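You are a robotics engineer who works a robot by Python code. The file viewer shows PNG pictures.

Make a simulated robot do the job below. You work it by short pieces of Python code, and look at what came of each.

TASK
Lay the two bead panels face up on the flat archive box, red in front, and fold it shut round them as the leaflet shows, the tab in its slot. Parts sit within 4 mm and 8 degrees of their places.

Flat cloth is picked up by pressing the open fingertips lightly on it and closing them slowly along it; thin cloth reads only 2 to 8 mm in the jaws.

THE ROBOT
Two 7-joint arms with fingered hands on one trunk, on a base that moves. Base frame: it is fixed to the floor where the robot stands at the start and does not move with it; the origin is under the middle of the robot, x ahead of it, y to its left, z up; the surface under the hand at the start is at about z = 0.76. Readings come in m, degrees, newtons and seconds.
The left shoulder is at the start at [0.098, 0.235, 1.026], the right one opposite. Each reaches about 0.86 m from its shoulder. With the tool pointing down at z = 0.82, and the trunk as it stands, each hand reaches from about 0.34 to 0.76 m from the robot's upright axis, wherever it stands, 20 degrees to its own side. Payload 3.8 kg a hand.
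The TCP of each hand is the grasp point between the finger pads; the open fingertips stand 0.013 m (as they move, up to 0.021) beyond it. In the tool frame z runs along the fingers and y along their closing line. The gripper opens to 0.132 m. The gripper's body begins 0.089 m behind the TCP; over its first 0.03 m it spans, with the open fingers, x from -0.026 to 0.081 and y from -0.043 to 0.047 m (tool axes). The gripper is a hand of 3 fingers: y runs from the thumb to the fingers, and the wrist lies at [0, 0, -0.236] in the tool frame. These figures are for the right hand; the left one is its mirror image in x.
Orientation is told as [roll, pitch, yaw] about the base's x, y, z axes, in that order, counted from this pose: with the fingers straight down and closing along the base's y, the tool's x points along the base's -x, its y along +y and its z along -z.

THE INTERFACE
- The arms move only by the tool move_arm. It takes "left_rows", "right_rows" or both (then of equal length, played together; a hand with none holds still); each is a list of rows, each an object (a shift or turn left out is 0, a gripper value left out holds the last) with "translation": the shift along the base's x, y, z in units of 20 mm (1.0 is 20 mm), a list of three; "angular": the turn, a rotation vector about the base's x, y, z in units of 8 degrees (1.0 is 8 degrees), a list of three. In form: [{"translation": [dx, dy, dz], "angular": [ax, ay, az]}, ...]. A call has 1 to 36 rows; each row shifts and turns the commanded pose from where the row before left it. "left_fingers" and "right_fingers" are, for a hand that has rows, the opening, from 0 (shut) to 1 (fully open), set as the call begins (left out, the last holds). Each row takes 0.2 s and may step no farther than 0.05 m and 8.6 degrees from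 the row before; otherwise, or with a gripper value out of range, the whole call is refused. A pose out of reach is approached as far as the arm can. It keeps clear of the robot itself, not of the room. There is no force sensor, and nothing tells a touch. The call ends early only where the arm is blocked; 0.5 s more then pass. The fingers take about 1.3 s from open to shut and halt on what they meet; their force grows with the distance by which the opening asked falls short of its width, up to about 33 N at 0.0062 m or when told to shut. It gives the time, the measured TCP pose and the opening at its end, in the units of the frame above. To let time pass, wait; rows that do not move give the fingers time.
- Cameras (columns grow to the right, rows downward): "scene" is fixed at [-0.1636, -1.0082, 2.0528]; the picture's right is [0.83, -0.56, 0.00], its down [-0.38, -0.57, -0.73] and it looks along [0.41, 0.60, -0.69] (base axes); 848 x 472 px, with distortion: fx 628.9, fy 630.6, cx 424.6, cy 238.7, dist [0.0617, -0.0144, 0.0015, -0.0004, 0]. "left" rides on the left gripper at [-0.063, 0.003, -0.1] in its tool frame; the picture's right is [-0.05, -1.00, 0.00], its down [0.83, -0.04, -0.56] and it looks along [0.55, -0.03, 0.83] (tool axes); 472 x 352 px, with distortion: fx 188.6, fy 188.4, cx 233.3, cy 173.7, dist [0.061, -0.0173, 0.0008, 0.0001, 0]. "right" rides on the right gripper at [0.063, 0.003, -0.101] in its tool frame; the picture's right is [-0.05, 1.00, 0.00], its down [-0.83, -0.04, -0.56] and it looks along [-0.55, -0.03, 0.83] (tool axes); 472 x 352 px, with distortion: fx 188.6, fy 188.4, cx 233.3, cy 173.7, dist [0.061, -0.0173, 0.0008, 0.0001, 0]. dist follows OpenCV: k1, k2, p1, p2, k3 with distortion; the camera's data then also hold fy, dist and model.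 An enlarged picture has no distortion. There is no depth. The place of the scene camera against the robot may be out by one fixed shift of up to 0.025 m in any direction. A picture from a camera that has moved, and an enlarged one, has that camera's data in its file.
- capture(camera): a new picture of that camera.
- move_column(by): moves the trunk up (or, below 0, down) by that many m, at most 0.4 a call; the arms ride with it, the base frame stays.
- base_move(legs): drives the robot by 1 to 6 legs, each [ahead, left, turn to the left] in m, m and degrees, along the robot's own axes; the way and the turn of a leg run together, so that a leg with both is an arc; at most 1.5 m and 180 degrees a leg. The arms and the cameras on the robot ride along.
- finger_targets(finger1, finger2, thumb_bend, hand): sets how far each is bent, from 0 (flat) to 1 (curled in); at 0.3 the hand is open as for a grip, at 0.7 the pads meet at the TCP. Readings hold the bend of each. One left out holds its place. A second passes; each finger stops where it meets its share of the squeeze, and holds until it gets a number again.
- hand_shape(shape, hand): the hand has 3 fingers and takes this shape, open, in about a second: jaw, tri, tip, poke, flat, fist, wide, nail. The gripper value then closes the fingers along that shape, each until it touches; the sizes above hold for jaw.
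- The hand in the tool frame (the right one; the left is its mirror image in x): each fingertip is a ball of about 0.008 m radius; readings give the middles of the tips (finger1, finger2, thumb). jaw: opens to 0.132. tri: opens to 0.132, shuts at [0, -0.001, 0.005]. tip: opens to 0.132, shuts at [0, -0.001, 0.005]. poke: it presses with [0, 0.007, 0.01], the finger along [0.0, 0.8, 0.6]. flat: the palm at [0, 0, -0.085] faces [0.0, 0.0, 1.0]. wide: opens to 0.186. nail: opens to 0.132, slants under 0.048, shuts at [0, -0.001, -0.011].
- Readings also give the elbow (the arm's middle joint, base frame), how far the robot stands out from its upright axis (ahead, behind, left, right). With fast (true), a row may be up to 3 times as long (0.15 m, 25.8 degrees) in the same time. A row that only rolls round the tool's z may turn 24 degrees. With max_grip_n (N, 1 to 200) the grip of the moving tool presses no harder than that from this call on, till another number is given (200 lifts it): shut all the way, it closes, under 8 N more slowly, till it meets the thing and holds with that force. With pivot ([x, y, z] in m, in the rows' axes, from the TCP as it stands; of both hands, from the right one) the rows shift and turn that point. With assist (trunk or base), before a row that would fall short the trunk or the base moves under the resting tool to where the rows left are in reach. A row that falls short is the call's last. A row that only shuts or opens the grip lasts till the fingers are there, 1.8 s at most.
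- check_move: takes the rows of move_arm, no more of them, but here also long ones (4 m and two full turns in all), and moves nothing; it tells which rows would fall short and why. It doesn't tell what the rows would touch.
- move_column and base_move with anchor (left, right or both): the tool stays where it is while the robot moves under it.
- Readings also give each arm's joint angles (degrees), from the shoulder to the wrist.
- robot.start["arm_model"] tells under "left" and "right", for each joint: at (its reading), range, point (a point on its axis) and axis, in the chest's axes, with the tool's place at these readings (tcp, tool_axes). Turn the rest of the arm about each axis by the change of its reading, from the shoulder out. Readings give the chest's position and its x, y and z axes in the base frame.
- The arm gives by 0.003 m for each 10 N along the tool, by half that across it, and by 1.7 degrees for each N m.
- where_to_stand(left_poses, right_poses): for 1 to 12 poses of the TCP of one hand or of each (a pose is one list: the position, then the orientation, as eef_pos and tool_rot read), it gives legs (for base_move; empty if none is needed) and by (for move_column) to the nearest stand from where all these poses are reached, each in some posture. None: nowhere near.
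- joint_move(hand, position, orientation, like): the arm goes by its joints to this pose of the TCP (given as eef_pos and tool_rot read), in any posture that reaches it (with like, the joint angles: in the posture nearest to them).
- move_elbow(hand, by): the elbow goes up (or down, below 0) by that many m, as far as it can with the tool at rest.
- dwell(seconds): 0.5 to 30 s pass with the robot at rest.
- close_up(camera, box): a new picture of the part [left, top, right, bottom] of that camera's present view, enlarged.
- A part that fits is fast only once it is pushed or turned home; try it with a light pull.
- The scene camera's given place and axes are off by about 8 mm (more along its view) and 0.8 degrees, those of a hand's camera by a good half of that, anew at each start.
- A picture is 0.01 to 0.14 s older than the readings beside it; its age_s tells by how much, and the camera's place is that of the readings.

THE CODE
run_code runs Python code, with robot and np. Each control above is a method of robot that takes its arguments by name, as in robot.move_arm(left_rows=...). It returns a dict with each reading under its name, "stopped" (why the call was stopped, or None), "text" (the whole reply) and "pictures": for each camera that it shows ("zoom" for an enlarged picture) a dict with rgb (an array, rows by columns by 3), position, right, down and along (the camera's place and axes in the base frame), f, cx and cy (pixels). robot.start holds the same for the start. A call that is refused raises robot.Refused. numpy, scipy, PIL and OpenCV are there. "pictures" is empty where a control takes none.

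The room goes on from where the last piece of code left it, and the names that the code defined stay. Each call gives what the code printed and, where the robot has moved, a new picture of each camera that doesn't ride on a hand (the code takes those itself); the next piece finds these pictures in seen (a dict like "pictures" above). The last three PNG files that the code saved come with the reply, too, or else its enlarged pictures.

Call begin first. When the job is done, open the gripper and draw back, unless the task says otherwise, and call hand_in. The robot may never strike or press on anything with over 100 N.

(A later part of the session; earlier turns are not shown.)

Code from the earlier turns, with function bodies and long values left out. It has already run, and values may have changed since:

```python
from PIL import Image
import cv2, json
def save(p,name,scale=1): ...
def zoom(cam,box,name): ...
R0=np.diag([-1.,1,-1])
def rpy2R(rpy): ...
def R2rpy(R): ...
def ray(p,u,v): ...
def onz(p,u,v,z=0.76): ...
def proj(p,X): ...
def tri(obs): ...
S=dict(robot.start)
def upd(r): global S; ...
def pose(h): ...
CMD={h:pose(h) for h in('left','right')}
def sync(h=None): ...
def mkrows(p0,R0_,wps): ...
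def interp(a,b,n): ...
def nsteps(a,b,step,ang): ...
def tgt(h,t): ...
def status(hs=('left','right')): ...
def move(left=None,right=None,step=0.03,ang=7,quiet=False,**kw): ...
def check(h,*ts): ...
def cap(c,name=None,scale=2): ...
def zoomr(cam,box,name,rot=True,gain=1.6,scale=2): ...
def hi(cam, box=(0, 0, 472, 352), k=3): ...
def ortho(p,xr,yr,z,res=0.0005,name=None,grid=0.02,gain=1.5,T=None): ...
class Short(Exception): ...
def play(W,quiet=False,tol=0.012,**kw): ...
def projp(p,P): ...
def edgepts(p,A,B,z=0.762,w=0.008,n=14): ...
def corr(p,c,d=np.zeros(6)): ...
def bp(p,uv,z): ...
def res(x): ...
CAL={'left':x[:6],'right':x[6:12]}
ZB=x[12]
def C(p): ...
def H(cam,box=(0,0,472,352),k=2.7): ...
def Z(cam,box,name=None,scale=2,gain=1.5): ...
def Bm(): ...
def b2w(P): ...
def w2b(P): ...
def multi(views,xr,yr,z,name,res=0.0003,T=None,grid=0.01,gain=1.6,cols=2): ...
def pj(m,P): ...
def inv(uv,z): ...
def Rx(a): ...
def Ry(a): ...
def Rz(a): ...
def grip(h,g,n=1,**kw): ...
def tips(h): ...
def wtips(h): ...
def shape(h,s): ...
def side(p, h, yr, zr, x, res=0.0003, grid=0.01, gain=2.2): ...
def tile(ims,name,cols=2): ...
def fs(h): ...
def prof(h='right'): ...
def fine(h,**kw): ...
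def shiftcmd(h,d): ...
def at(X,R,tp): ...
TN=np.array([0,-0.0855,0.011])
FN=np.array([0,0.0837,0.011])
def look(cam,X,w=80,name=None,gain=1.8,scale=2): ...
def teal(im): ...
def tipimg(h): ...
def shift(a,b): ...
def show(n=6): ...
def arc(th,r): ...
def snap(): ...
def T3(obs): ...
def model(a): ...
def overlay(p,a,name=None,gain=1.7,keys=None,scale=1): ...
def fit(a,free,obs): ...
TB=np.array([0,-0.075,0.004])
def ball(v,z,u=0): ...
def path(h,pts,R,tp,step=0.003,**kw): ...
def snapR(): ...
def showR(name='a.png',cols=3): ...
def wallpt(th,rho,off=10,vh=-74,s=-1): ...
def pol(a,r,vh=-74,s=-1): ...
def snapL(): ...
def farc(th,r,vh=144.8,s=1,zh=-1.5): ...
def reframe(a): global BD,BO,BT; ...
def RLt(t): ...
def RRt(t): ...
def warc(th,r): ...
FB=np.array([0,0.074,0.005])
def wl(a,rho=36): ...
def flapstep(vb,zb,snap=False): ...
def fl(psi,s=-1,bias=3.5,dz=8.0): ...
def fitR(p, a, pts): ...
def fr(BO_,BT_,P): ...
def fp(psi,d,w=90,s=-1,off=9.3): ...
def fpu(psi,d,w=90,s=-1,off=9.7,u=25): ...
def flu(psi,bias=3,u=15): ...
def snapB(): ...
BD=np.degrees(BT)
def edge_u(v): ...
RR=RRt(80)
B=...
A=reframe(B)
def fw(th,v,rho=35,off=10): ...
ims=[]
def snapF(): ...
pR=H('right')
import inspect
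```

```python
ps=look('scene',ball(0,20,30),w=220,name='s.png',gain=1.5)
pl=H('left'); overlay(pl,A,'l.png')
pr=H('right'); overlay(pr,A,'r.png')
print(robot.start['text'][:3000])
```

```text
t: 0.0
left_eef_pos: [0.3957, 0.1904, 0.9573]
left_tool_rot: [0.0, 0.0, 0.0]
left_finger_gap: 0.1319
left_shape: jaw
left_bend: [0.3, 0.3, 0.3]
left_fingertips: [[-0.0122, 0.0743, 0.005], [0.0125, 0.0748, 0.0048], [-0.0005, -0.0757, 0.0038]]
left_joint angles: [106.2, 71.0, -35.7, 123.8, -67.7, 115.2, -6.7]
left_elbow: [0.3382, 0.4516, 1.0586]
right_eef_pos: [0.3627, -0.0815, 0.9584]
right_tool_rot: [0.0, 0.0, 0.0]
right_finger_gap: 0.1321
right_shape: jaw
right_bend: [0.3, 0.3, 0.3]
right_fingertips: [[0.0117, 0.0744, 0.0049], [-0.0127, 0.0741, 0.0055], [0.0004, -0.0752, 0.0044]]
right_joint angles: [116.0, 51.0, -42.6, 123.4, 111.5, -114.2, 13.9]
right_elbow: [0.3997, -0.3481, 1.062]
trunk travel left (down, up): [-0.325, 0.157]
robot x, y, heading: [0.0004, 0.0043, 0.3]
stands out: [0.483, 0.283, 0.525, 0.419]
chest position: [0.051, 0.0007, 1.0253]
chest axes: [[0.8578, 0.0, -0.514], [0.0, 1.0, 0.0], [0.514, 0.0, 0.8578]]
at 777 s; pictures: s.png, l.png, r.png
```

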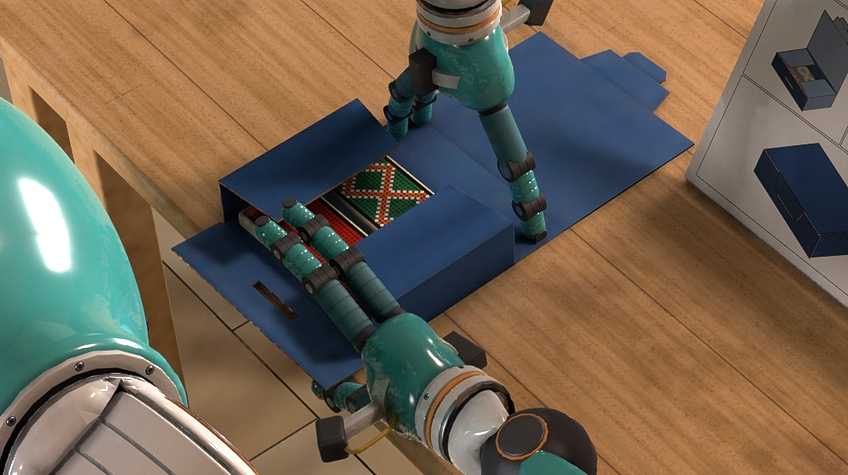

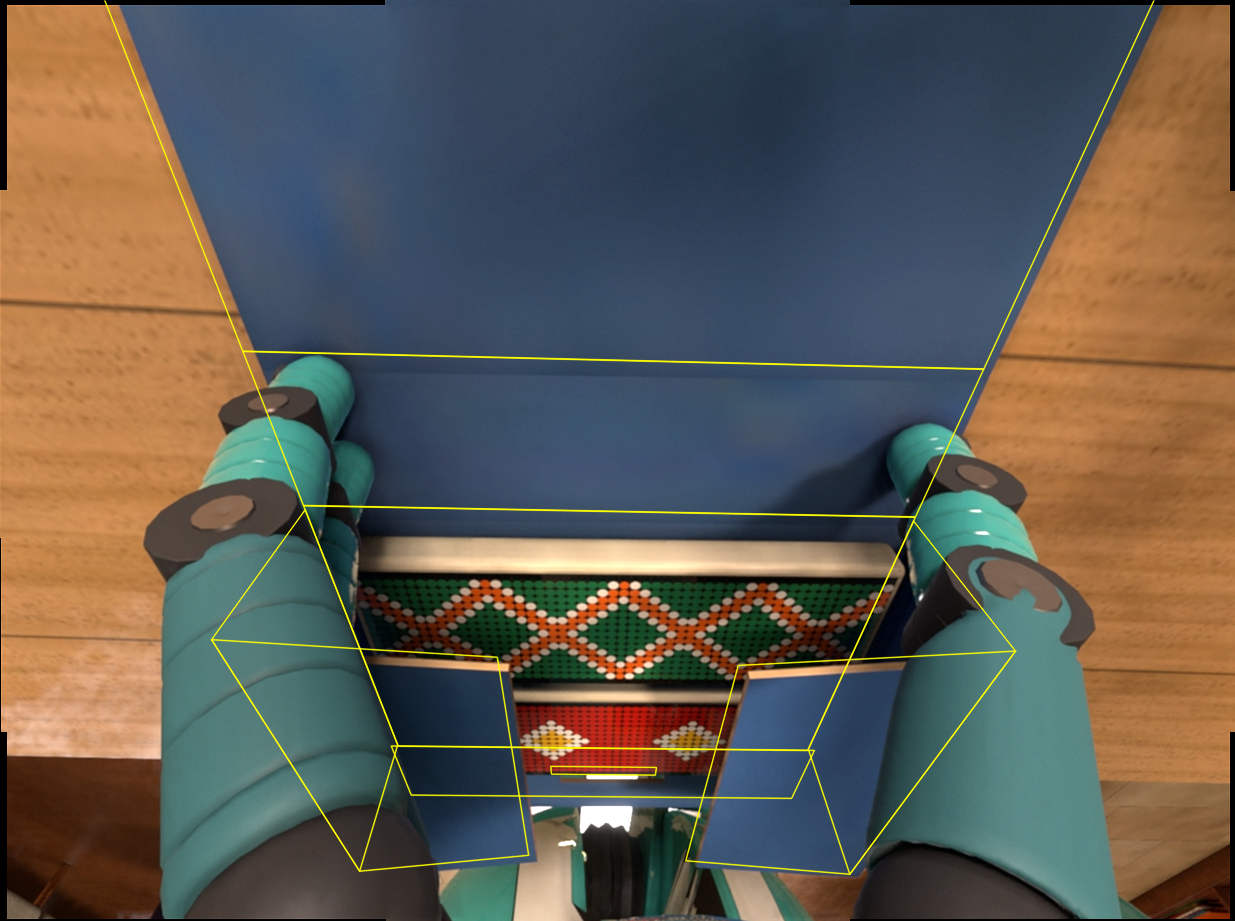

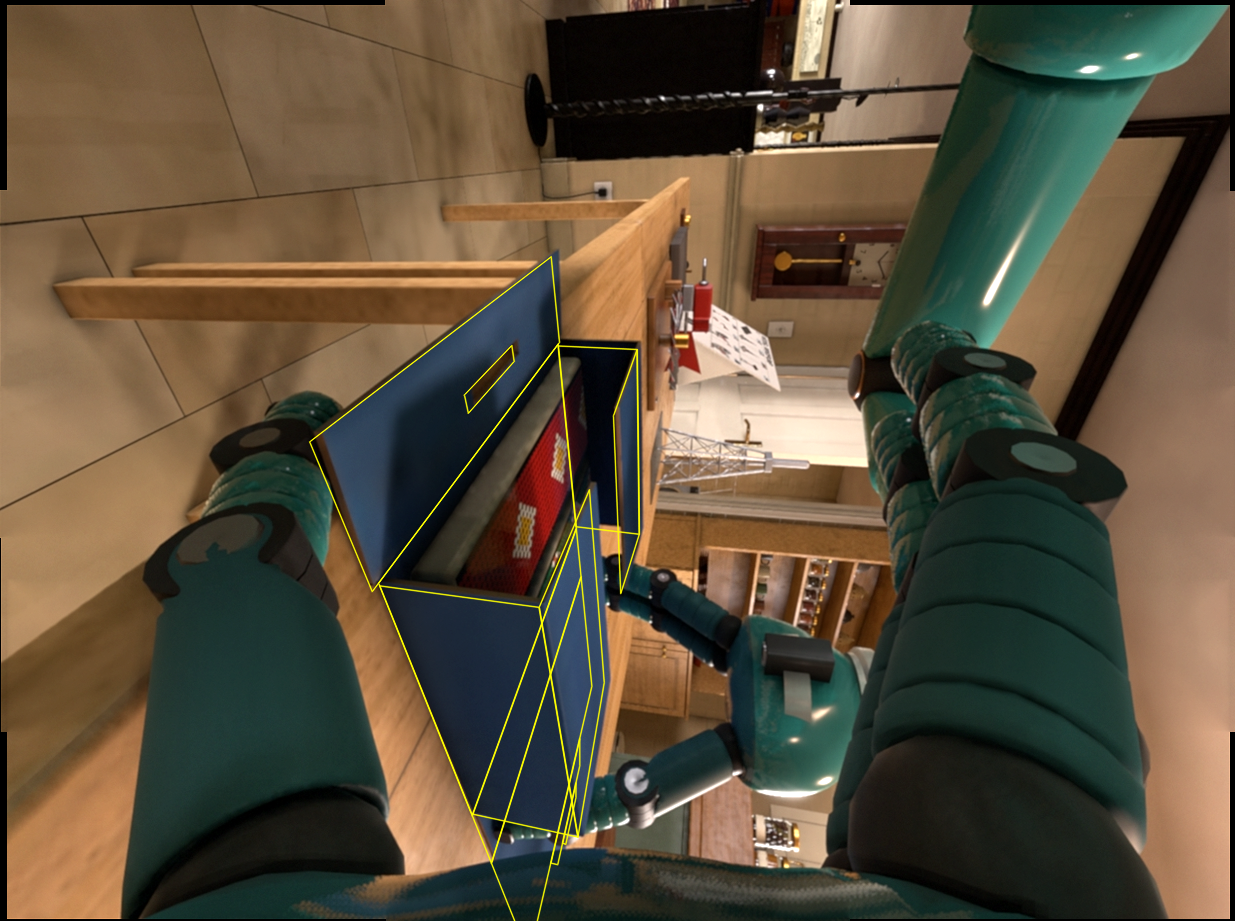

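```python
RV=Rz(BD)@R0
p,R=CMD['left']
move(left=(p+[0,0,0.03],R),step=0.008)
move(left=(ball(0,110,95),RV),step=0.02)
r=shape('left','wide'); print(S['left_fingertips'],S['left_finger_gap'],S['left_bend'])
r=grip('left',0.86,4); print(S['left_fingertips'],S['left_finger_gap'],S['left_bend'])
move(left=(ball(0,110,20),RV),step=0.02)
pl=H('left'); overlay(pl,A,'l.png')
```

```text
left [0.4853 0.0921 0.7987] [ 0.  -0.4  6.3] err mm [ 0.3  4.2 -0.5] deg [ 0.  -0.4  0. ] gap 0.1314 q [110  56 -70 108 -90  91  -6]
left [0.487  0.0962 0.8697] [ 0.  -0.3  7.6] err mm [-0.7  3.5 -0.5] deg [ 0.  -0.3 -0.2] gap 0.1314 q [116  57 -66 107 -83  97  -6]
[[-0.0117, 0.1009, -0.0122], [0.012, 0.1018, -0.0119], [0.0005, -0.1009, -0.0151]] 0.185 [0.03, 0.02, 0.0]
[[-0.0123, 0.0881, -0.0041], [0.0116, 0.0888, -0.0042], [-0.0007, -0.0891, -0.0047]] 0.1614 [0.17, 0.16, 0.07]
left [0.411  0.0846 0.8708] [ 0.  -0.3  7.5] err mm [-2.3  2.1  0.6] deg [ 0.  -0.3 -0.3] gap 0.1614 q [116  58 -64 122 -80  96   8]
at 784 s; pictures: scene, l.png
```

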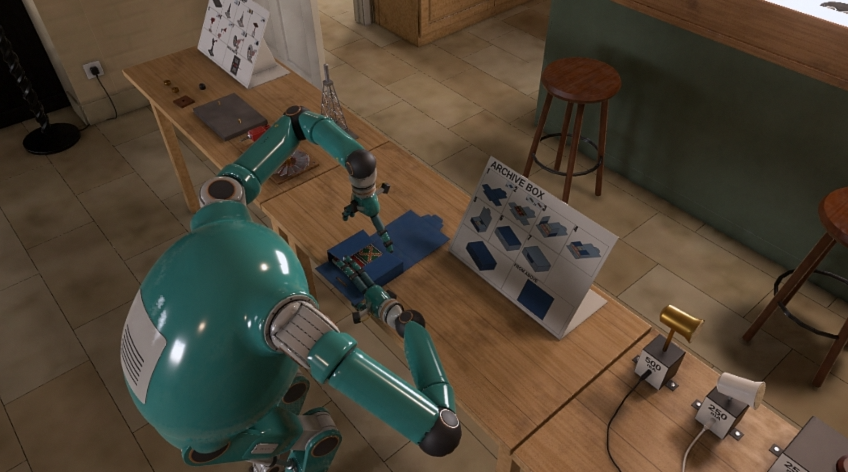

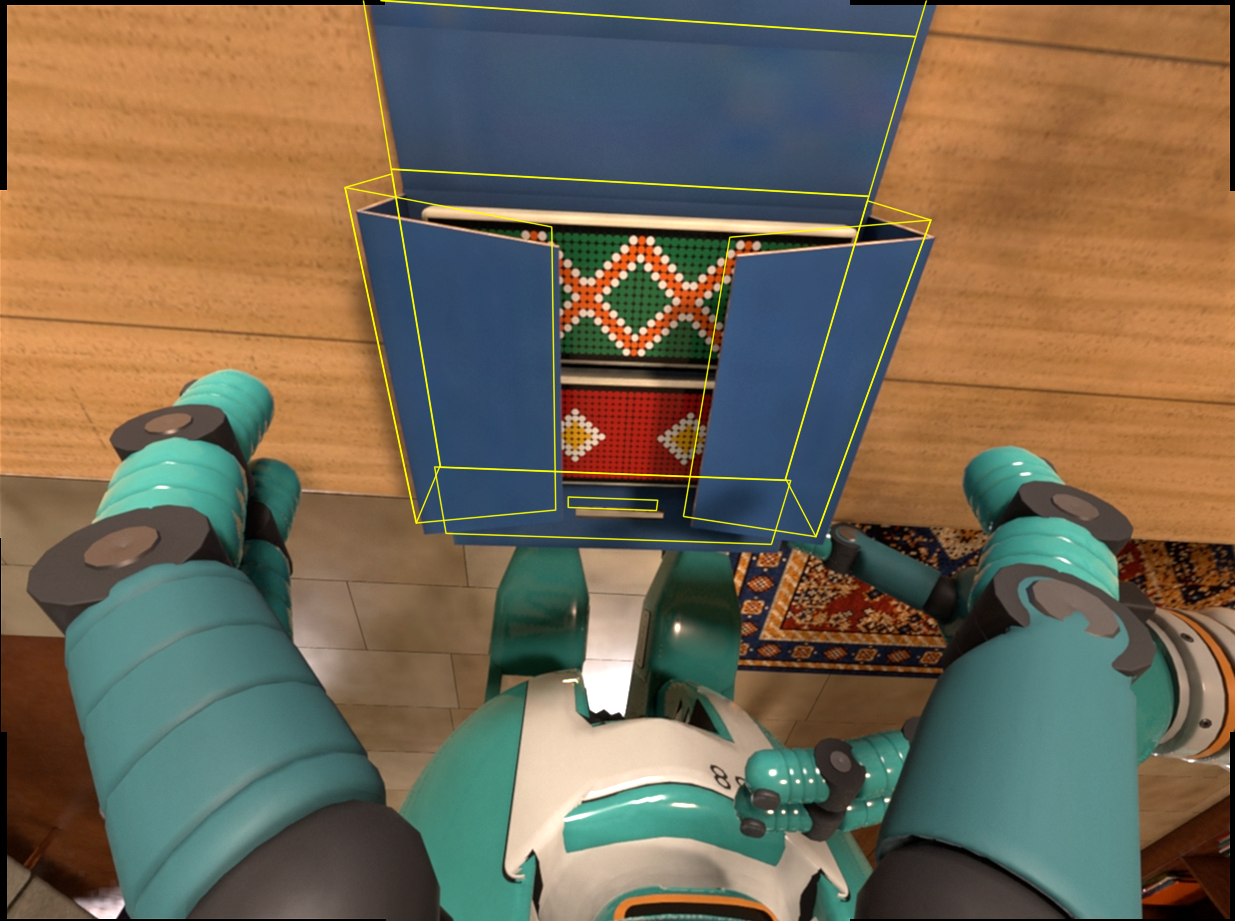

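```python
a=fit(A,['du','dv','yaw','Lw','Rw','Lf','Rf'],[(pl,'Lw',2,(358,210)),(pl,'Rw',2,(934,237)),(pl,'Lw',3,(425,532)),(pl,'Lf',2,(558,245)),(pl,'Rf',2,(737,255)),(pl,'slot',0,(576,510)),(pl,'base',1,(400,194)),(pl,'base',2,(871,216))])
overlay(pl,a,'l.png')
pr=H('right'); overlay(pr,a,'r.png')
print(pose('left'),CMD['left'])
```

```text
{'du': -6.2, 'dv': -3.2, 'yaw': 0.4, 'Rw': 87.8, 'Rf': 96.0, 'Lw': 91.5, 'Lf': 96.3} res [-1  3  1  3  0  3  0  0 -1  1 -1 -4  2 -4 -1 -3]
(array([0.411 , 0.0846, 0.8708]), array([[-0.9914, -0.1305,  0.0052],
       [-0.1305,  0.9914,  0.0007],
       [-0.0052,  0.    , -1.    ]])) (array([0.4133, 0.0825, 0.8702]), array([[-0.9908, -0.1353, -0.    ],
       [-0.1353,  0.9908, -0.    ],
       [-0.    ,  0.    , -1.    ]]))
at 784 s; pictures: l.png, r.png
```

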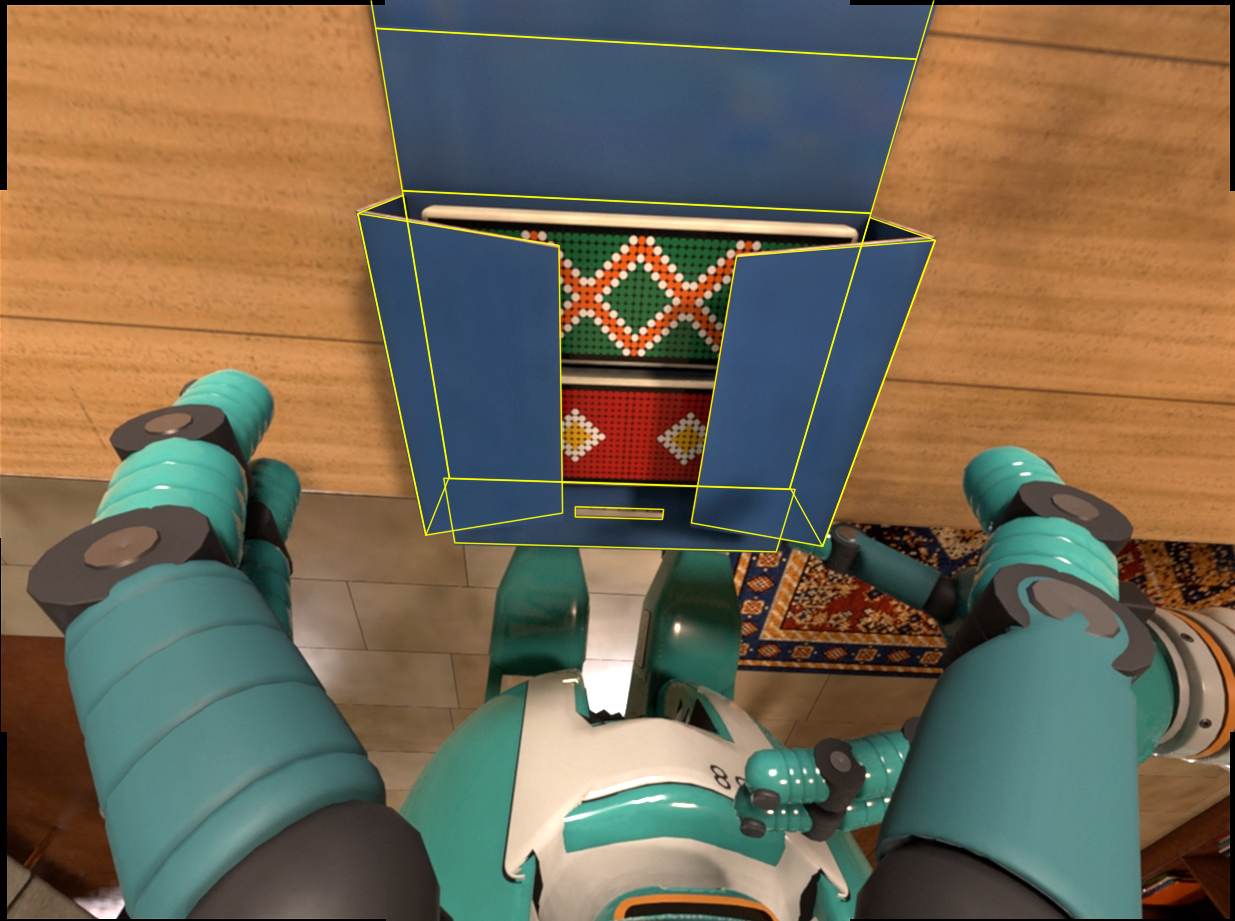

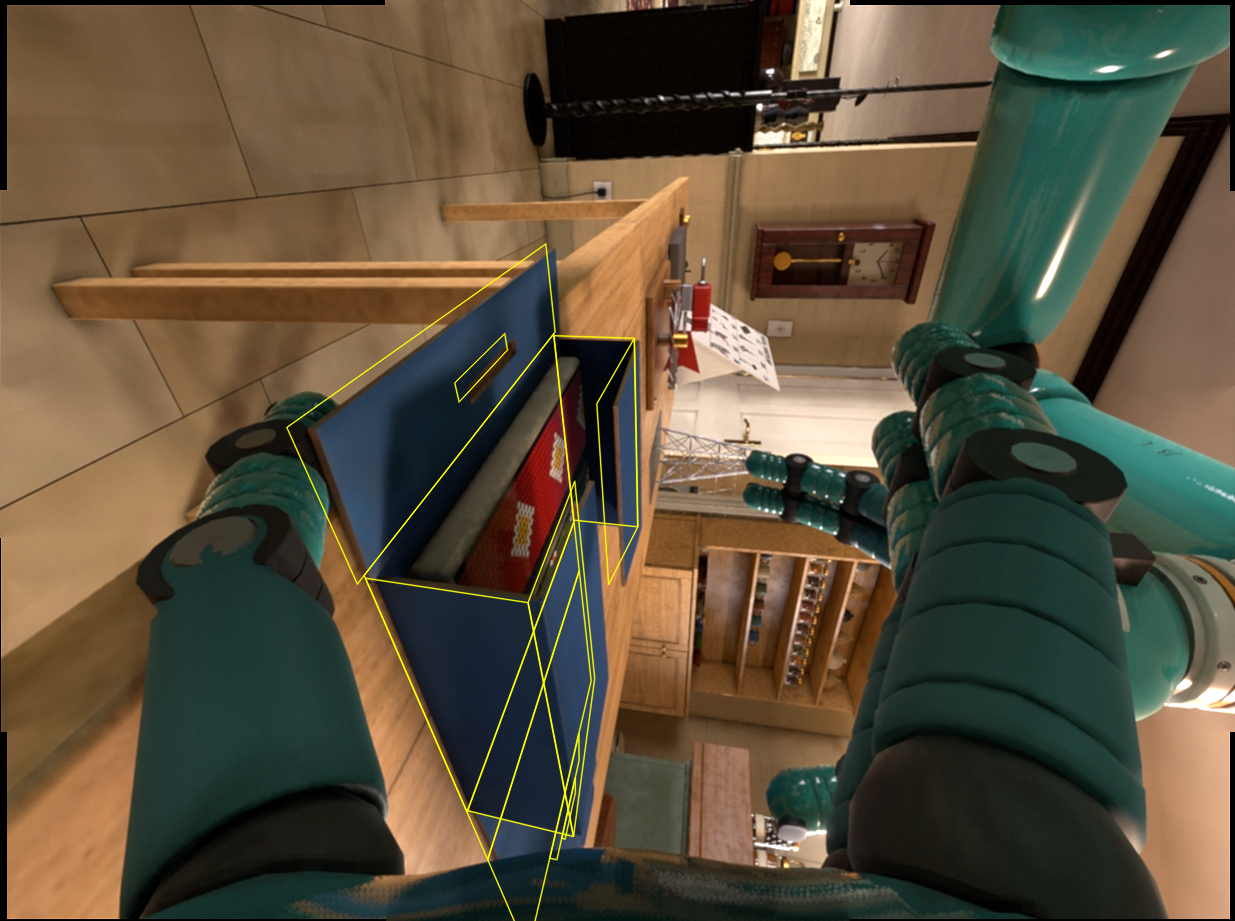

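```python
ar=fit(dict(a,F=0),['du','dv','yaw','Rw'],[(pr,'F',2,(310,430)),(pr,'F',3,(557,252)),(pr,'Rw',3,(537,602)),(pr,'Lw',3,(637,343)),(pr,'Rw',0,(379,580)),(pr,'slot',3,(514,341)),(pr,'slot',2,(467,391)),(pr,'Rw',2,(578,832))])
print({k:S[k] for k in S if 'robot' in k or 'chest' in k})
print(pose('right')[0]-CMD['right'][0])
def Tof(a):
    c,s=np.cos(np.radians(a['yaw'])),np.sin(np.radians(a['yaw'])); M=np.array([[c,-s,0],[s,c,0],[0,0,1]])
    return lambda X:b2w(np.array(X)@M.T+[a['du']/1000,a['dv']/1000,0])
multi([pl],(-0.08,0.08),(-0.1,0.1),ZB+0.0135,'o.png',res=0.0002,T=Tof(a),cols=1)
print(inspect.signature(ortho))
```

```text
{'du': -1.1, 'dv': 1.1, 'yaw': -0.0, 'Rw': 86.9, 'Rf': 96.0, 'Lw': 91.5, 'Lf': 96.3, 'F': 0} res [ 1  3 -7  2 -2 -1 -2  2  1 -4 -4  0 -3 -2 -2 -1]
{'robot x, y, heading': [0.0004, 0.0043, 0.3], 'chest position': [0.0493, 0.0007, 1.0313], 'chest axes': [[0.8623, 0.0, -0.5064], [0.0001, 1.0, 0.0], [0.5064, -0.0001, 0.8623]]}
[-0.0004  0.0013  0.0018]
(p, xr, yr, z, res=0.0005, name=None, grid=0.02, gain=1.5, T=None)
at 784 s; pictures: o.png
```

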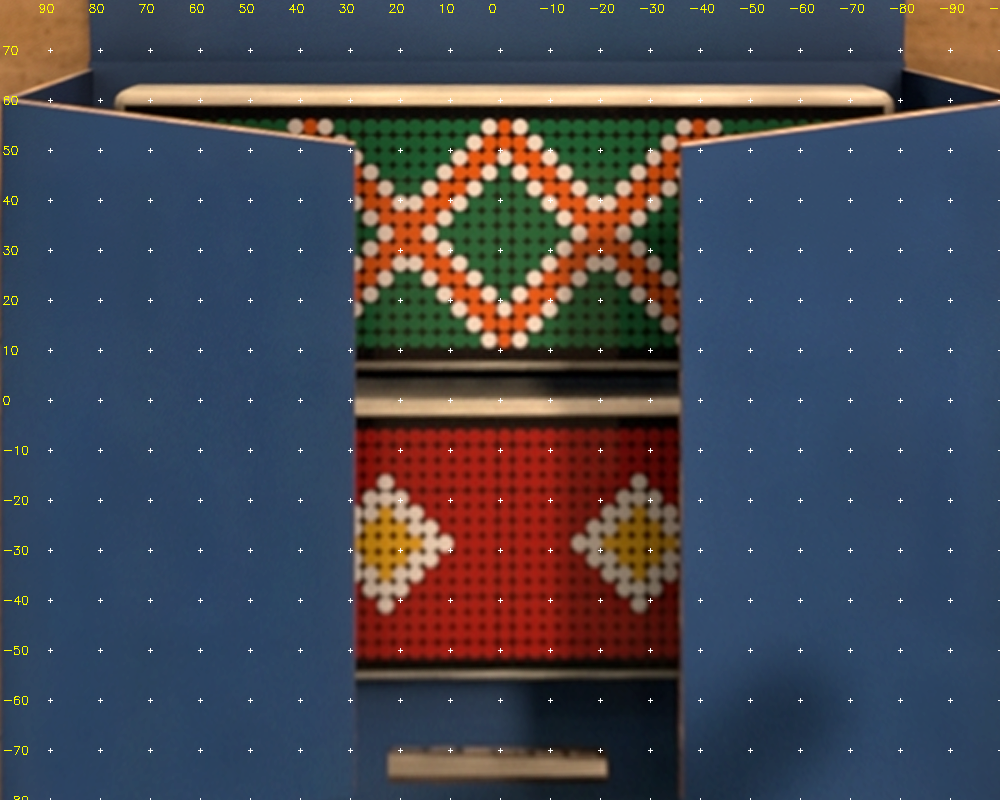

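```python
r=grip('left',0.835,4); print(S['left_fingertips'],S['left_finger_gap'])
move(left=(ball(-2,58,5),RV),step=0.015)
pl=H('left'); overlay(pl,A,'l.png')
pr=H('right'); overlay(pr,A,'r.png')
print(np.round(w2b(wtips('left'))*1000,1))
```

```text
[[-0.012, 0.0848, -0.0022], [0.0121, 0.0861, -0.0021], [0.0, -0.0875, -0.0026]] 0.1553
left [0.3972 0.0816 0.8174] [ 0.1 -0.3  7.5] err mm [-1.6  3.1 -0.8] deg [ 0.1 -0.3 -0.3] gap 0.1547 q [110  57 -68 125 -88  92  11]
[[ 16.3  86.  819.8]
 [ -7.8  87.4 819.6]
 [  3.4 -86.2 819.8]]
at 786 s; pictures: scene, l.png, r.png
```

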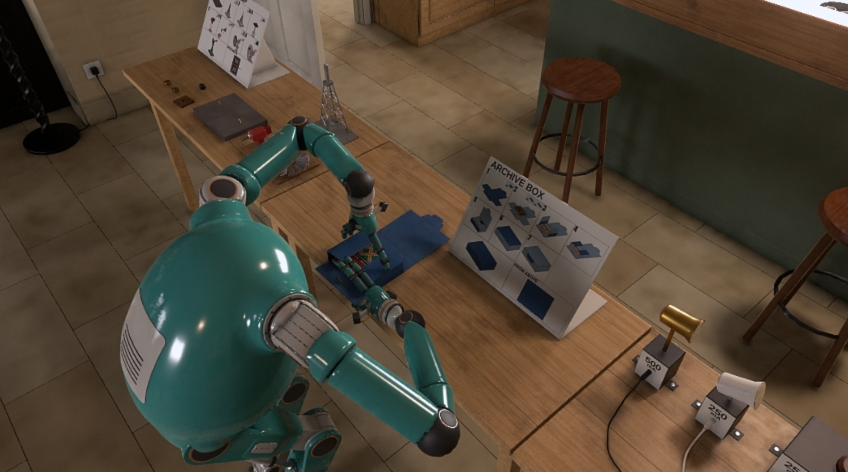

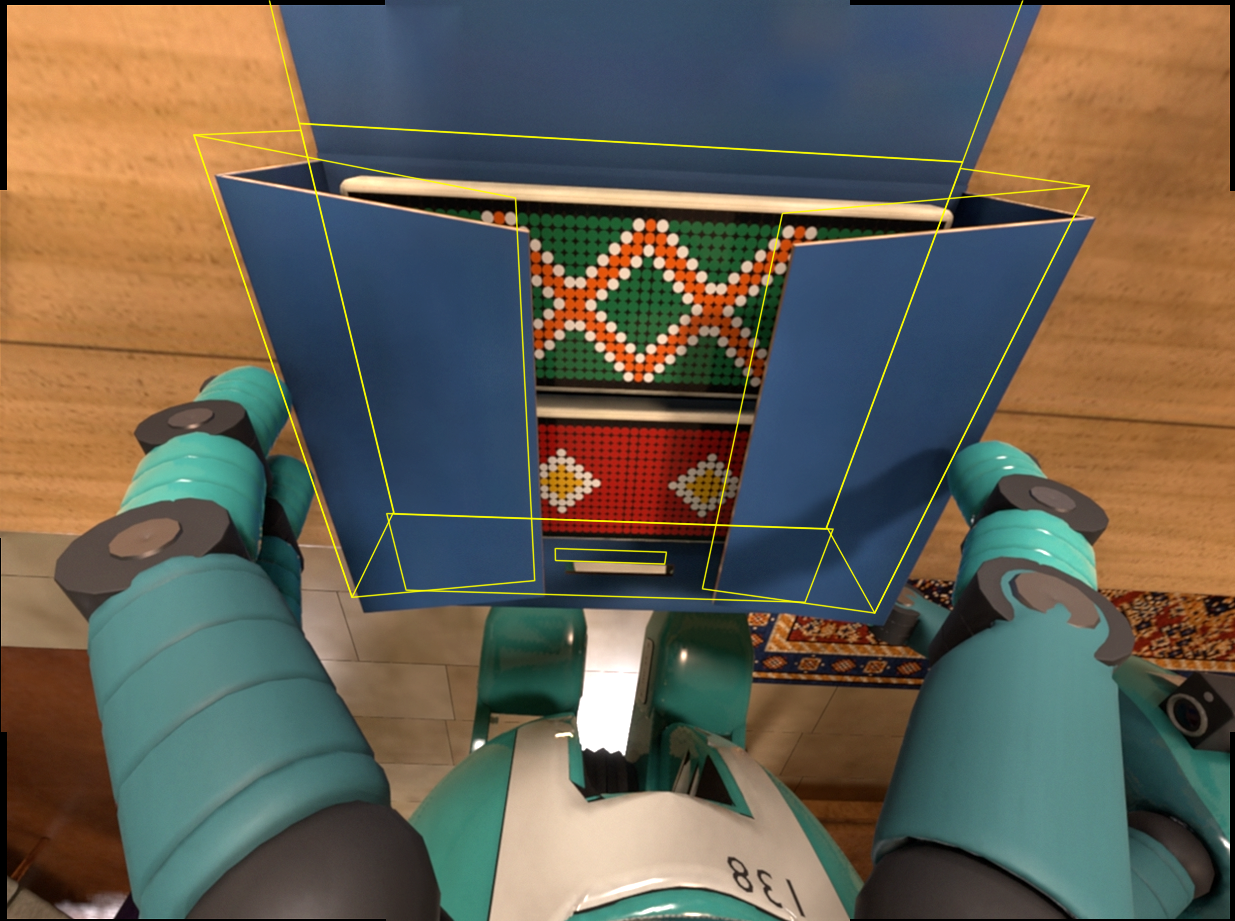

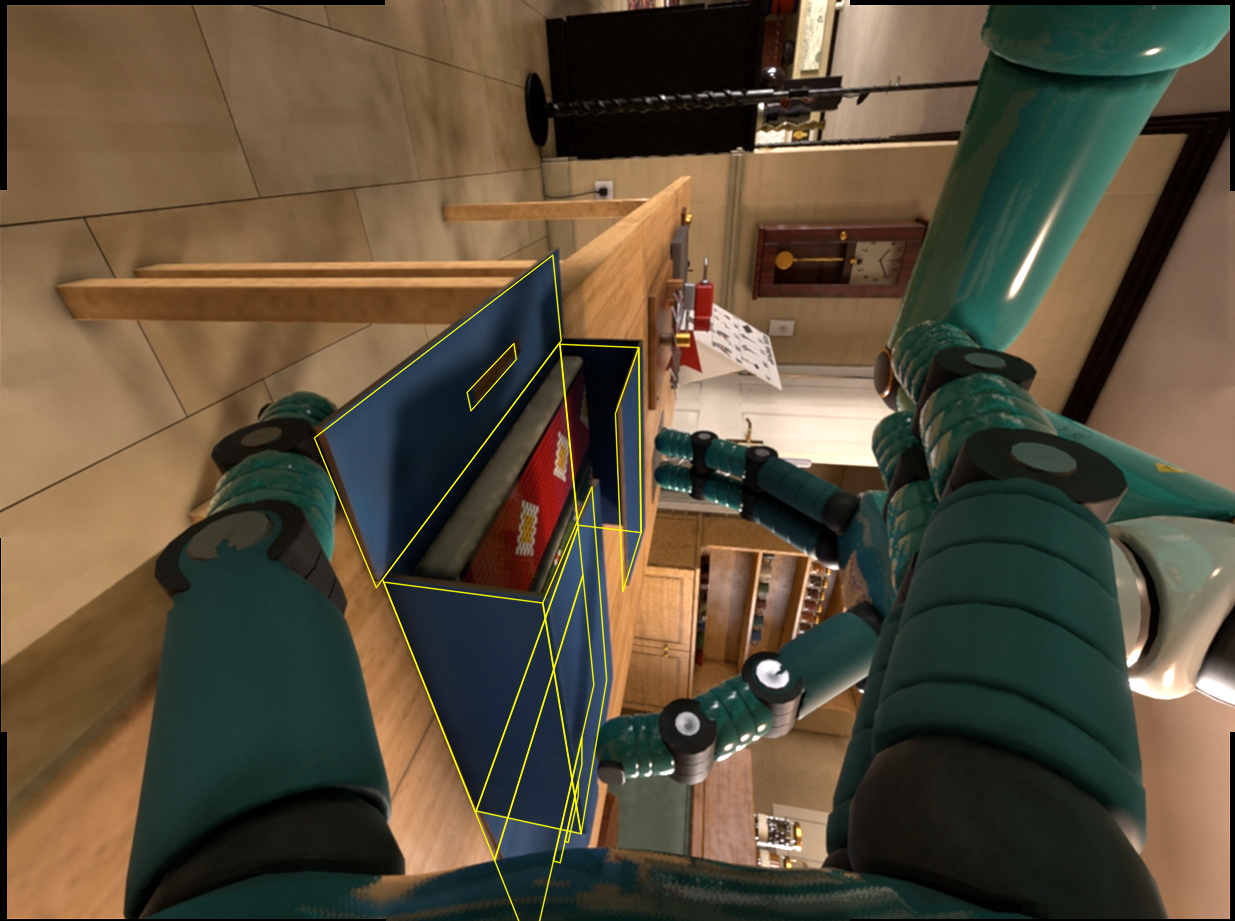

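```python
a=fit(A,['du','dv','yaw','Lw','Rw','Lf','Rf'],[(pl,'Lw',2,(217,176)),(pl,'Rw',2,(1094,217)),(pl,'Lw',3,(362,611)),(pl,'Lf',2,(528,231)),(pl,'Rf',2,(792,243)),(pl,'base',1,(321,162)),(pl,'base',2,(967,192)),(pl,'Rf',3,(714,604))])
im=overlay(pl,a)
for X in wtips('left'):
    uv=proj(pl,X)[0]; d=(X-pl['position'])@pl['along']; cv2.circle(im,tuple(np.round(uv).astype(int)),int(0.008/d*pl['f']),(255,0,255),1)
Image.fromarray(im).save('l.png')
print(CAL)
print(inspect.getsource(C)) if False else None
```

```text
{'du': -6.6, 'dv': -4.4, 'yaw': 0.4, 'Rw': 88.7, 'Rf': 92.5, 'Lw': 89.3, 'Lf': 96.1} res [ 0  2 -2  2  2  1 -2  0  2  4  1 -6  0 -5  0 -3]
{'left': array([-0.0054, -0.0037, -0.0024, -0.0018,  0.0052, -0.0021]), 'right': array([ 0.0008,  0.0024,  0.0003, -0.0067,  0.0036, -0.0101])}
at 786 s; pictures: l.png
```

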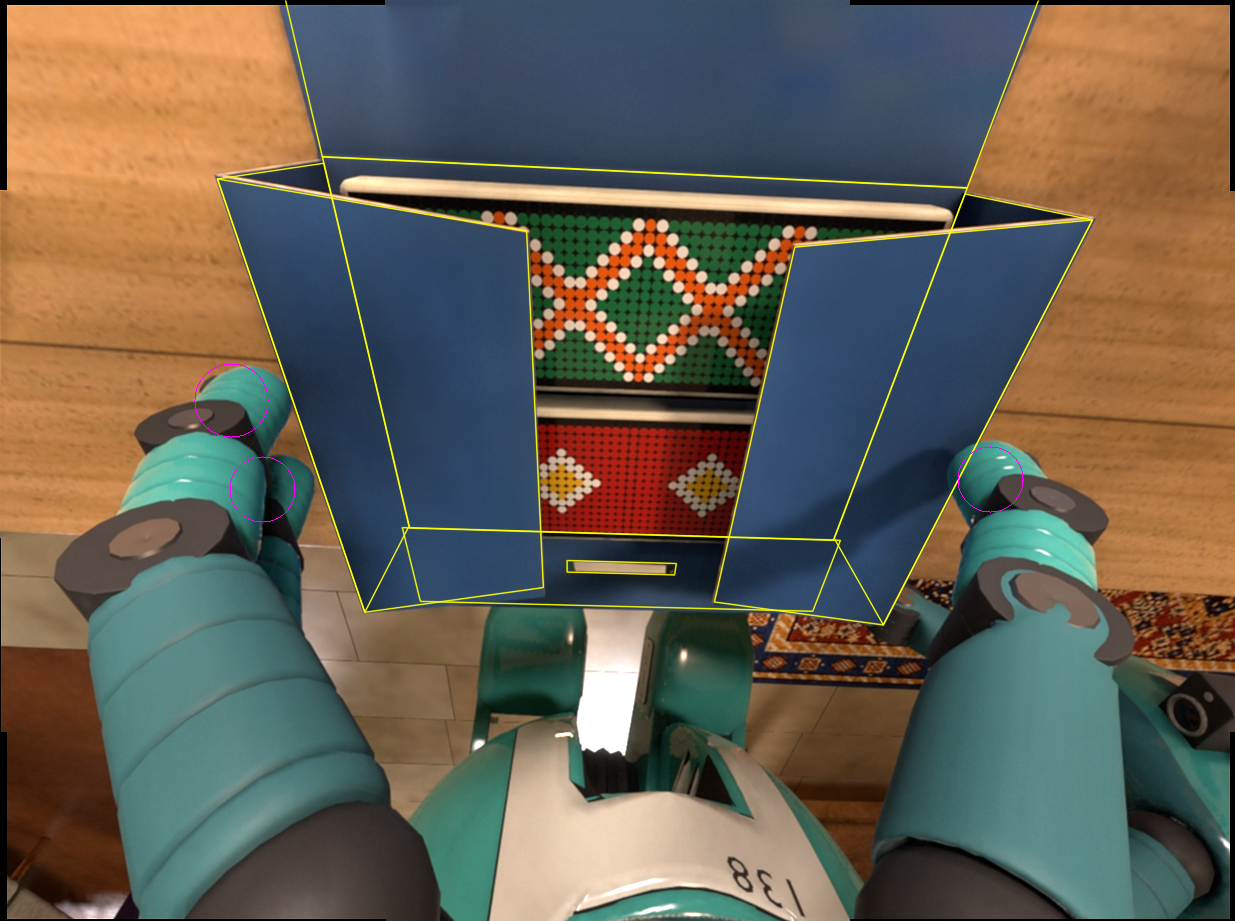

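```python
r=grip('left',0.852,4); print(S['left_fingertips'],S['left_finger_gap'])
move(left=(ball(-5,56,0),RV),step=0.003)
for z in (51,49,47):
    move(left=(ball(-5,z,0),RV),step=0.002); print(np.round(w2b(wtips('left'))*1000-[0,0,760.2],1).tolist())
pl=H('left'); overlay(pl,a,'l.png')
pr=H('right'); overlay(pr,A,'r.png')
```

```text
[[-0.0119, 0.087, -0.0034], [0.0116, 0.0864, -0.0038], [-0.0006, -0.0869, -0.0039]] 0.1582
left [0.3952 0.0769 0.8158] [ 0.  -0.3  7.5] err mm [ 1.   2.  -0.4] deg [ 0.  -0.3 -0.3] gap 0.1582 q [110  56 -68 126 -88  92  12]
left [0.3937 0.0757 0.8115] [ 0.  -0.2  7.5] err mm [-0.5  0.8  0.3] deg [ 0.  -0.2 -0.3] gap 0.1582 q [110  56 -68 126 -88  92  12]
[[11.9, 82.8, 54.7], [-11.6, 82.4, 55.1], [-0.2, -91.0, 55.2]]
left [0.3945 0.0775 0.81  ] [ 0.1 -0.3  7.5] err mm [0.3 2.6 0.8] deg [ 0.1 -0.3 -0.3] gap 0.1581 q [110  56 -68 126 -89  92  12]
[[13.0, 84.5, 53.4], [-10.6, 84.0, 53.7], [0.8, -89.3, 53.6]]
left [0.3956 0.0773 0.8097] [ 0.2 -0.3  7.5] err mm [1.4 2.4 2.5] deg [ 0.2 -0.3 -0.3] gap 0.1596 q [110  55 -69 126 -89  92  12]
[[13.5, 84.8, 52.7], [-10.6, 85.2, 53.3], [0.9, -91.9, 54.4]]
at 791 s; pictures: scene, l.png, r.png
```

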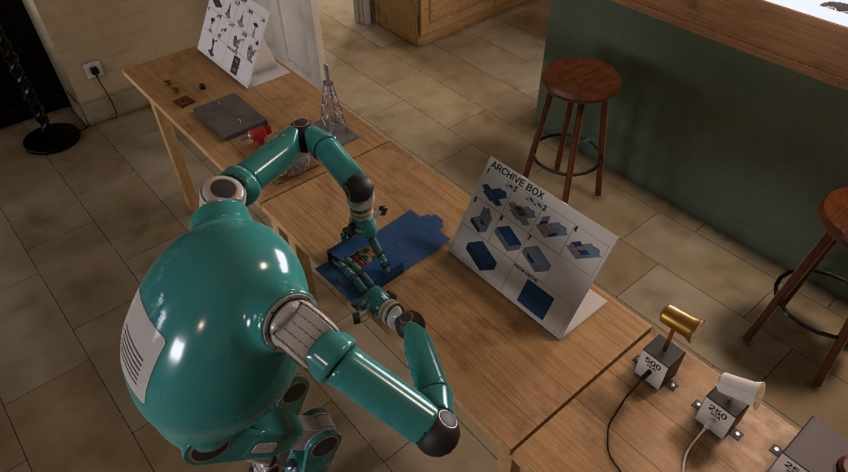

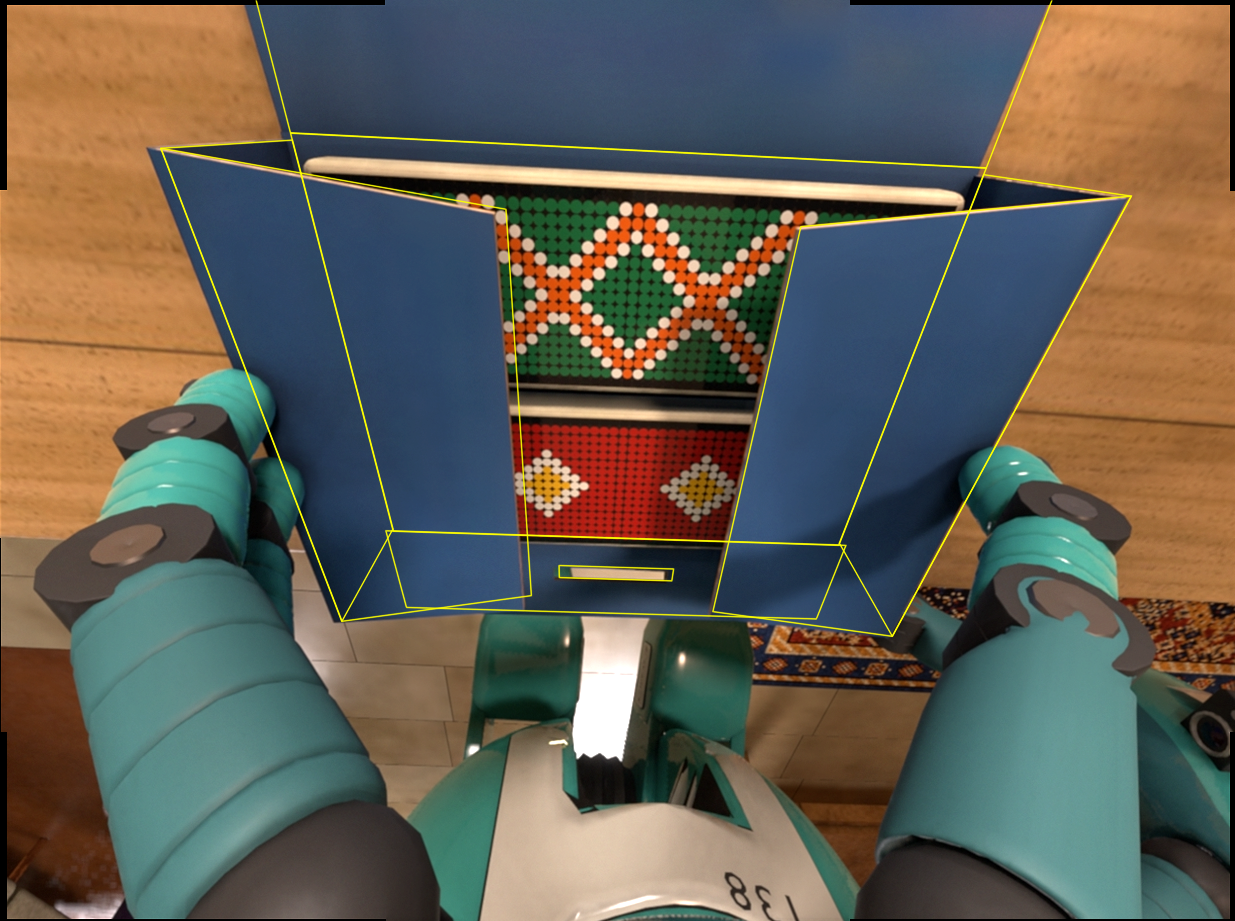

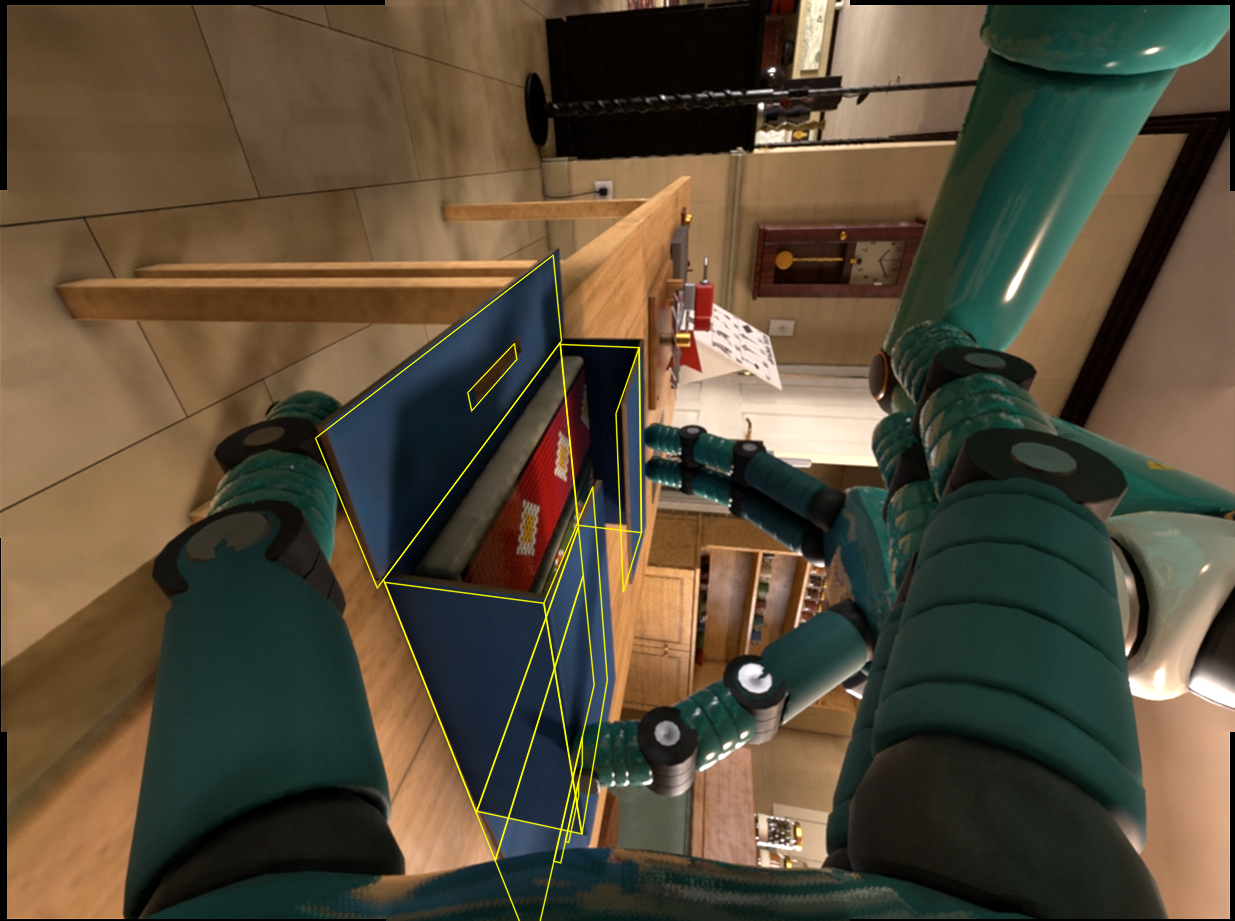

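```python
print(np.round(w2b(wtips('right'))*1000-[0,0,760.2],1).tolist())
path('right',[fw(t,-79,35,10) for t in (0,10,20,30,35)],RR,TB,step=0.002)
print(np.round(w2b(wtips('left'))*1000-[0,0,760.2],1).tolist())
pr=H('right'); overlay(pr,dict(A,F=35),'r.png')
ps=look('scene',ball(0,20,0),w=160,name='s.png',gain=1.5)
```

```text
[[-116.5, -50.3, 129.9], [-92.3, -49.8, 130.4], [-104.2, -75.7, -16.4]]
right [ 0.3043 -0.0004  0.8465] [80.  -0.2  9.3] err mm [ 0.   2.5 -0.1] deg [ 0.  -0.2  0.1] gap 0.1319 q [ 55  71 -45 136 131 -28 -72]
[[12.9, 78.1, 50.3], [-11.6, 77.7, 49.8], [-0.7, -85.7, 50.7]]
at 796 s; pictures: scene, r.png, s.png
```

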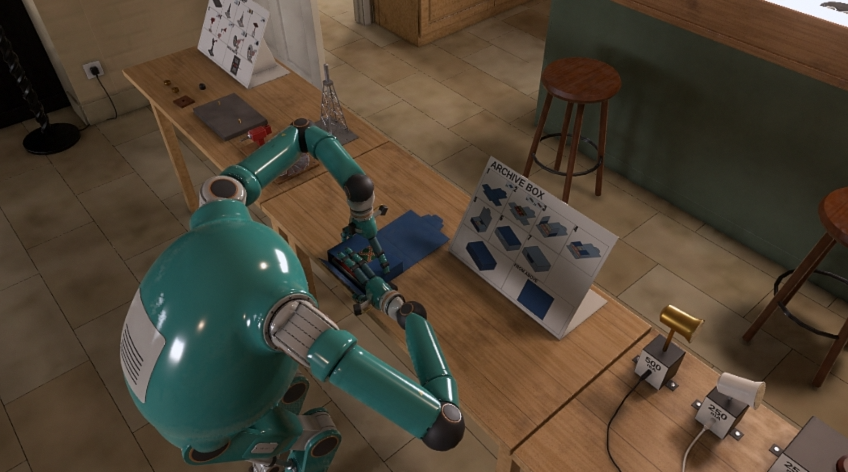

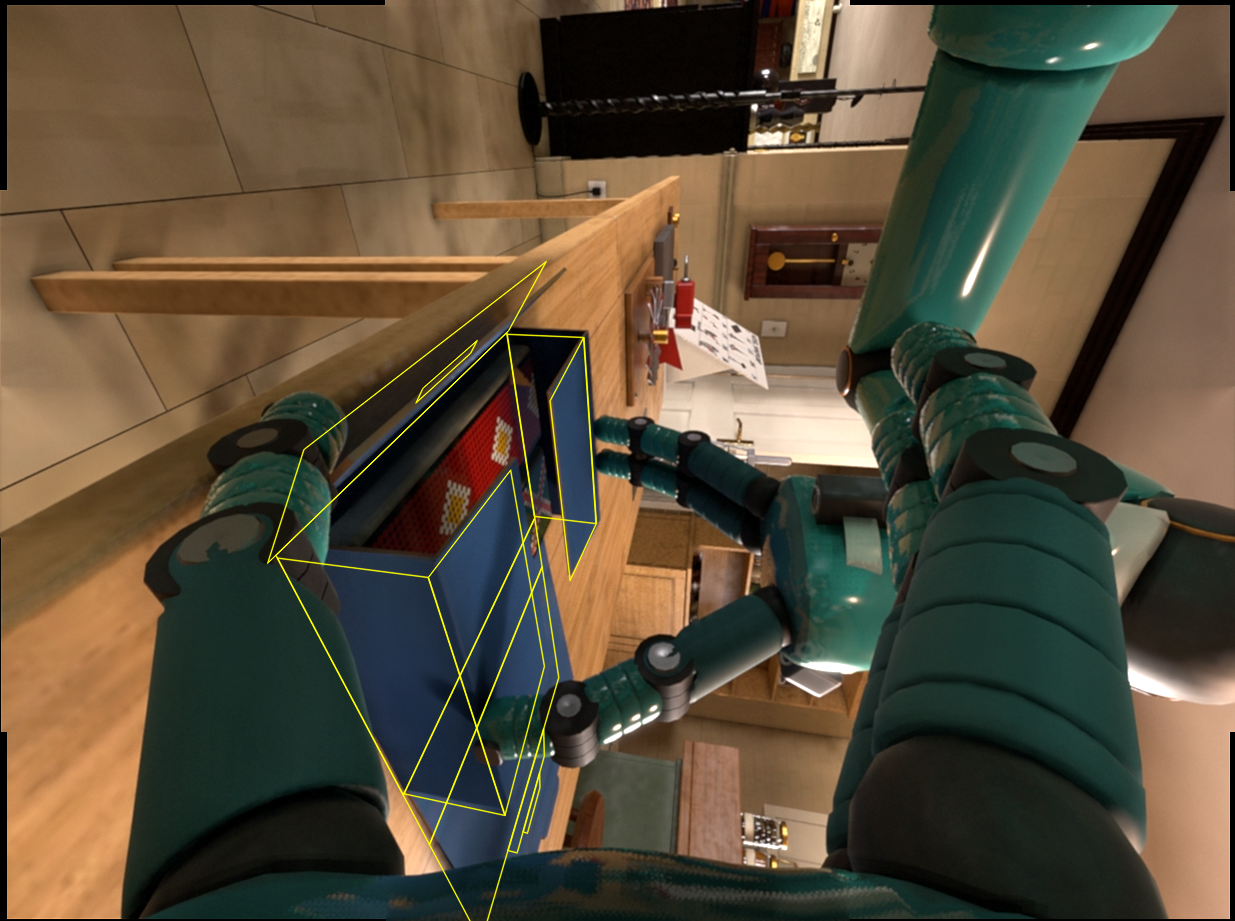

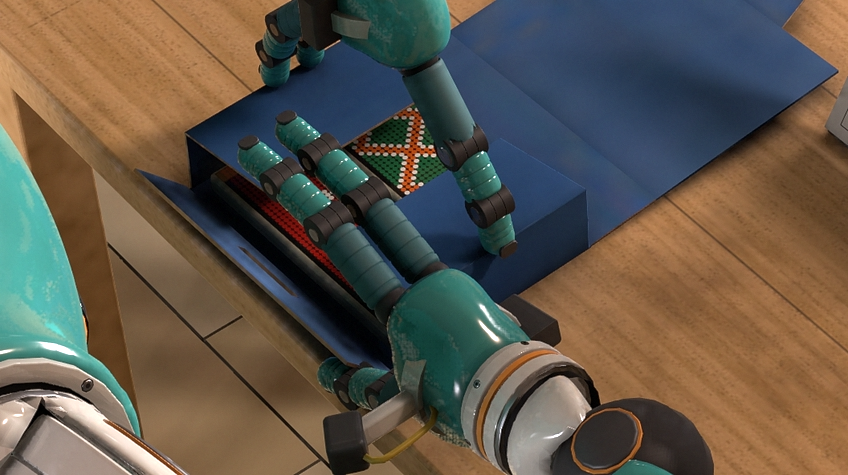

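```python
print(S['left_finger_gap'],S['left_bend'],S['left_fingertips'],pose('left')[0]-CMD['left'][0])
pl=H('left'); overlay(pl,a,'l.png')
upd(robot.dwell(seconds=1))
print(S['left_finger_gap'],S['left_bend'],S['left_fingertips'],pose('left')[0]-CMD['left'][0])
```

```text
0.1544 [0.23, 0.23, 0.2] [[-0.0123, 0.0826, 0.0001], [0.0122, 0.0819, 0.0005], [-0.0003, -0.0814, -0.0001]] [-0.0003  0.0006  0.0035]
0.1557 [0.18, 0.18, 0.14] [[-0.012, 0.0869, -0.0028], [0.0116, 0.087, -0.003], [0.0003, -0.087, -0.0032]] [-0.0003  0.002   0.0021]
at 797 s; pictures: scene, l.png
```

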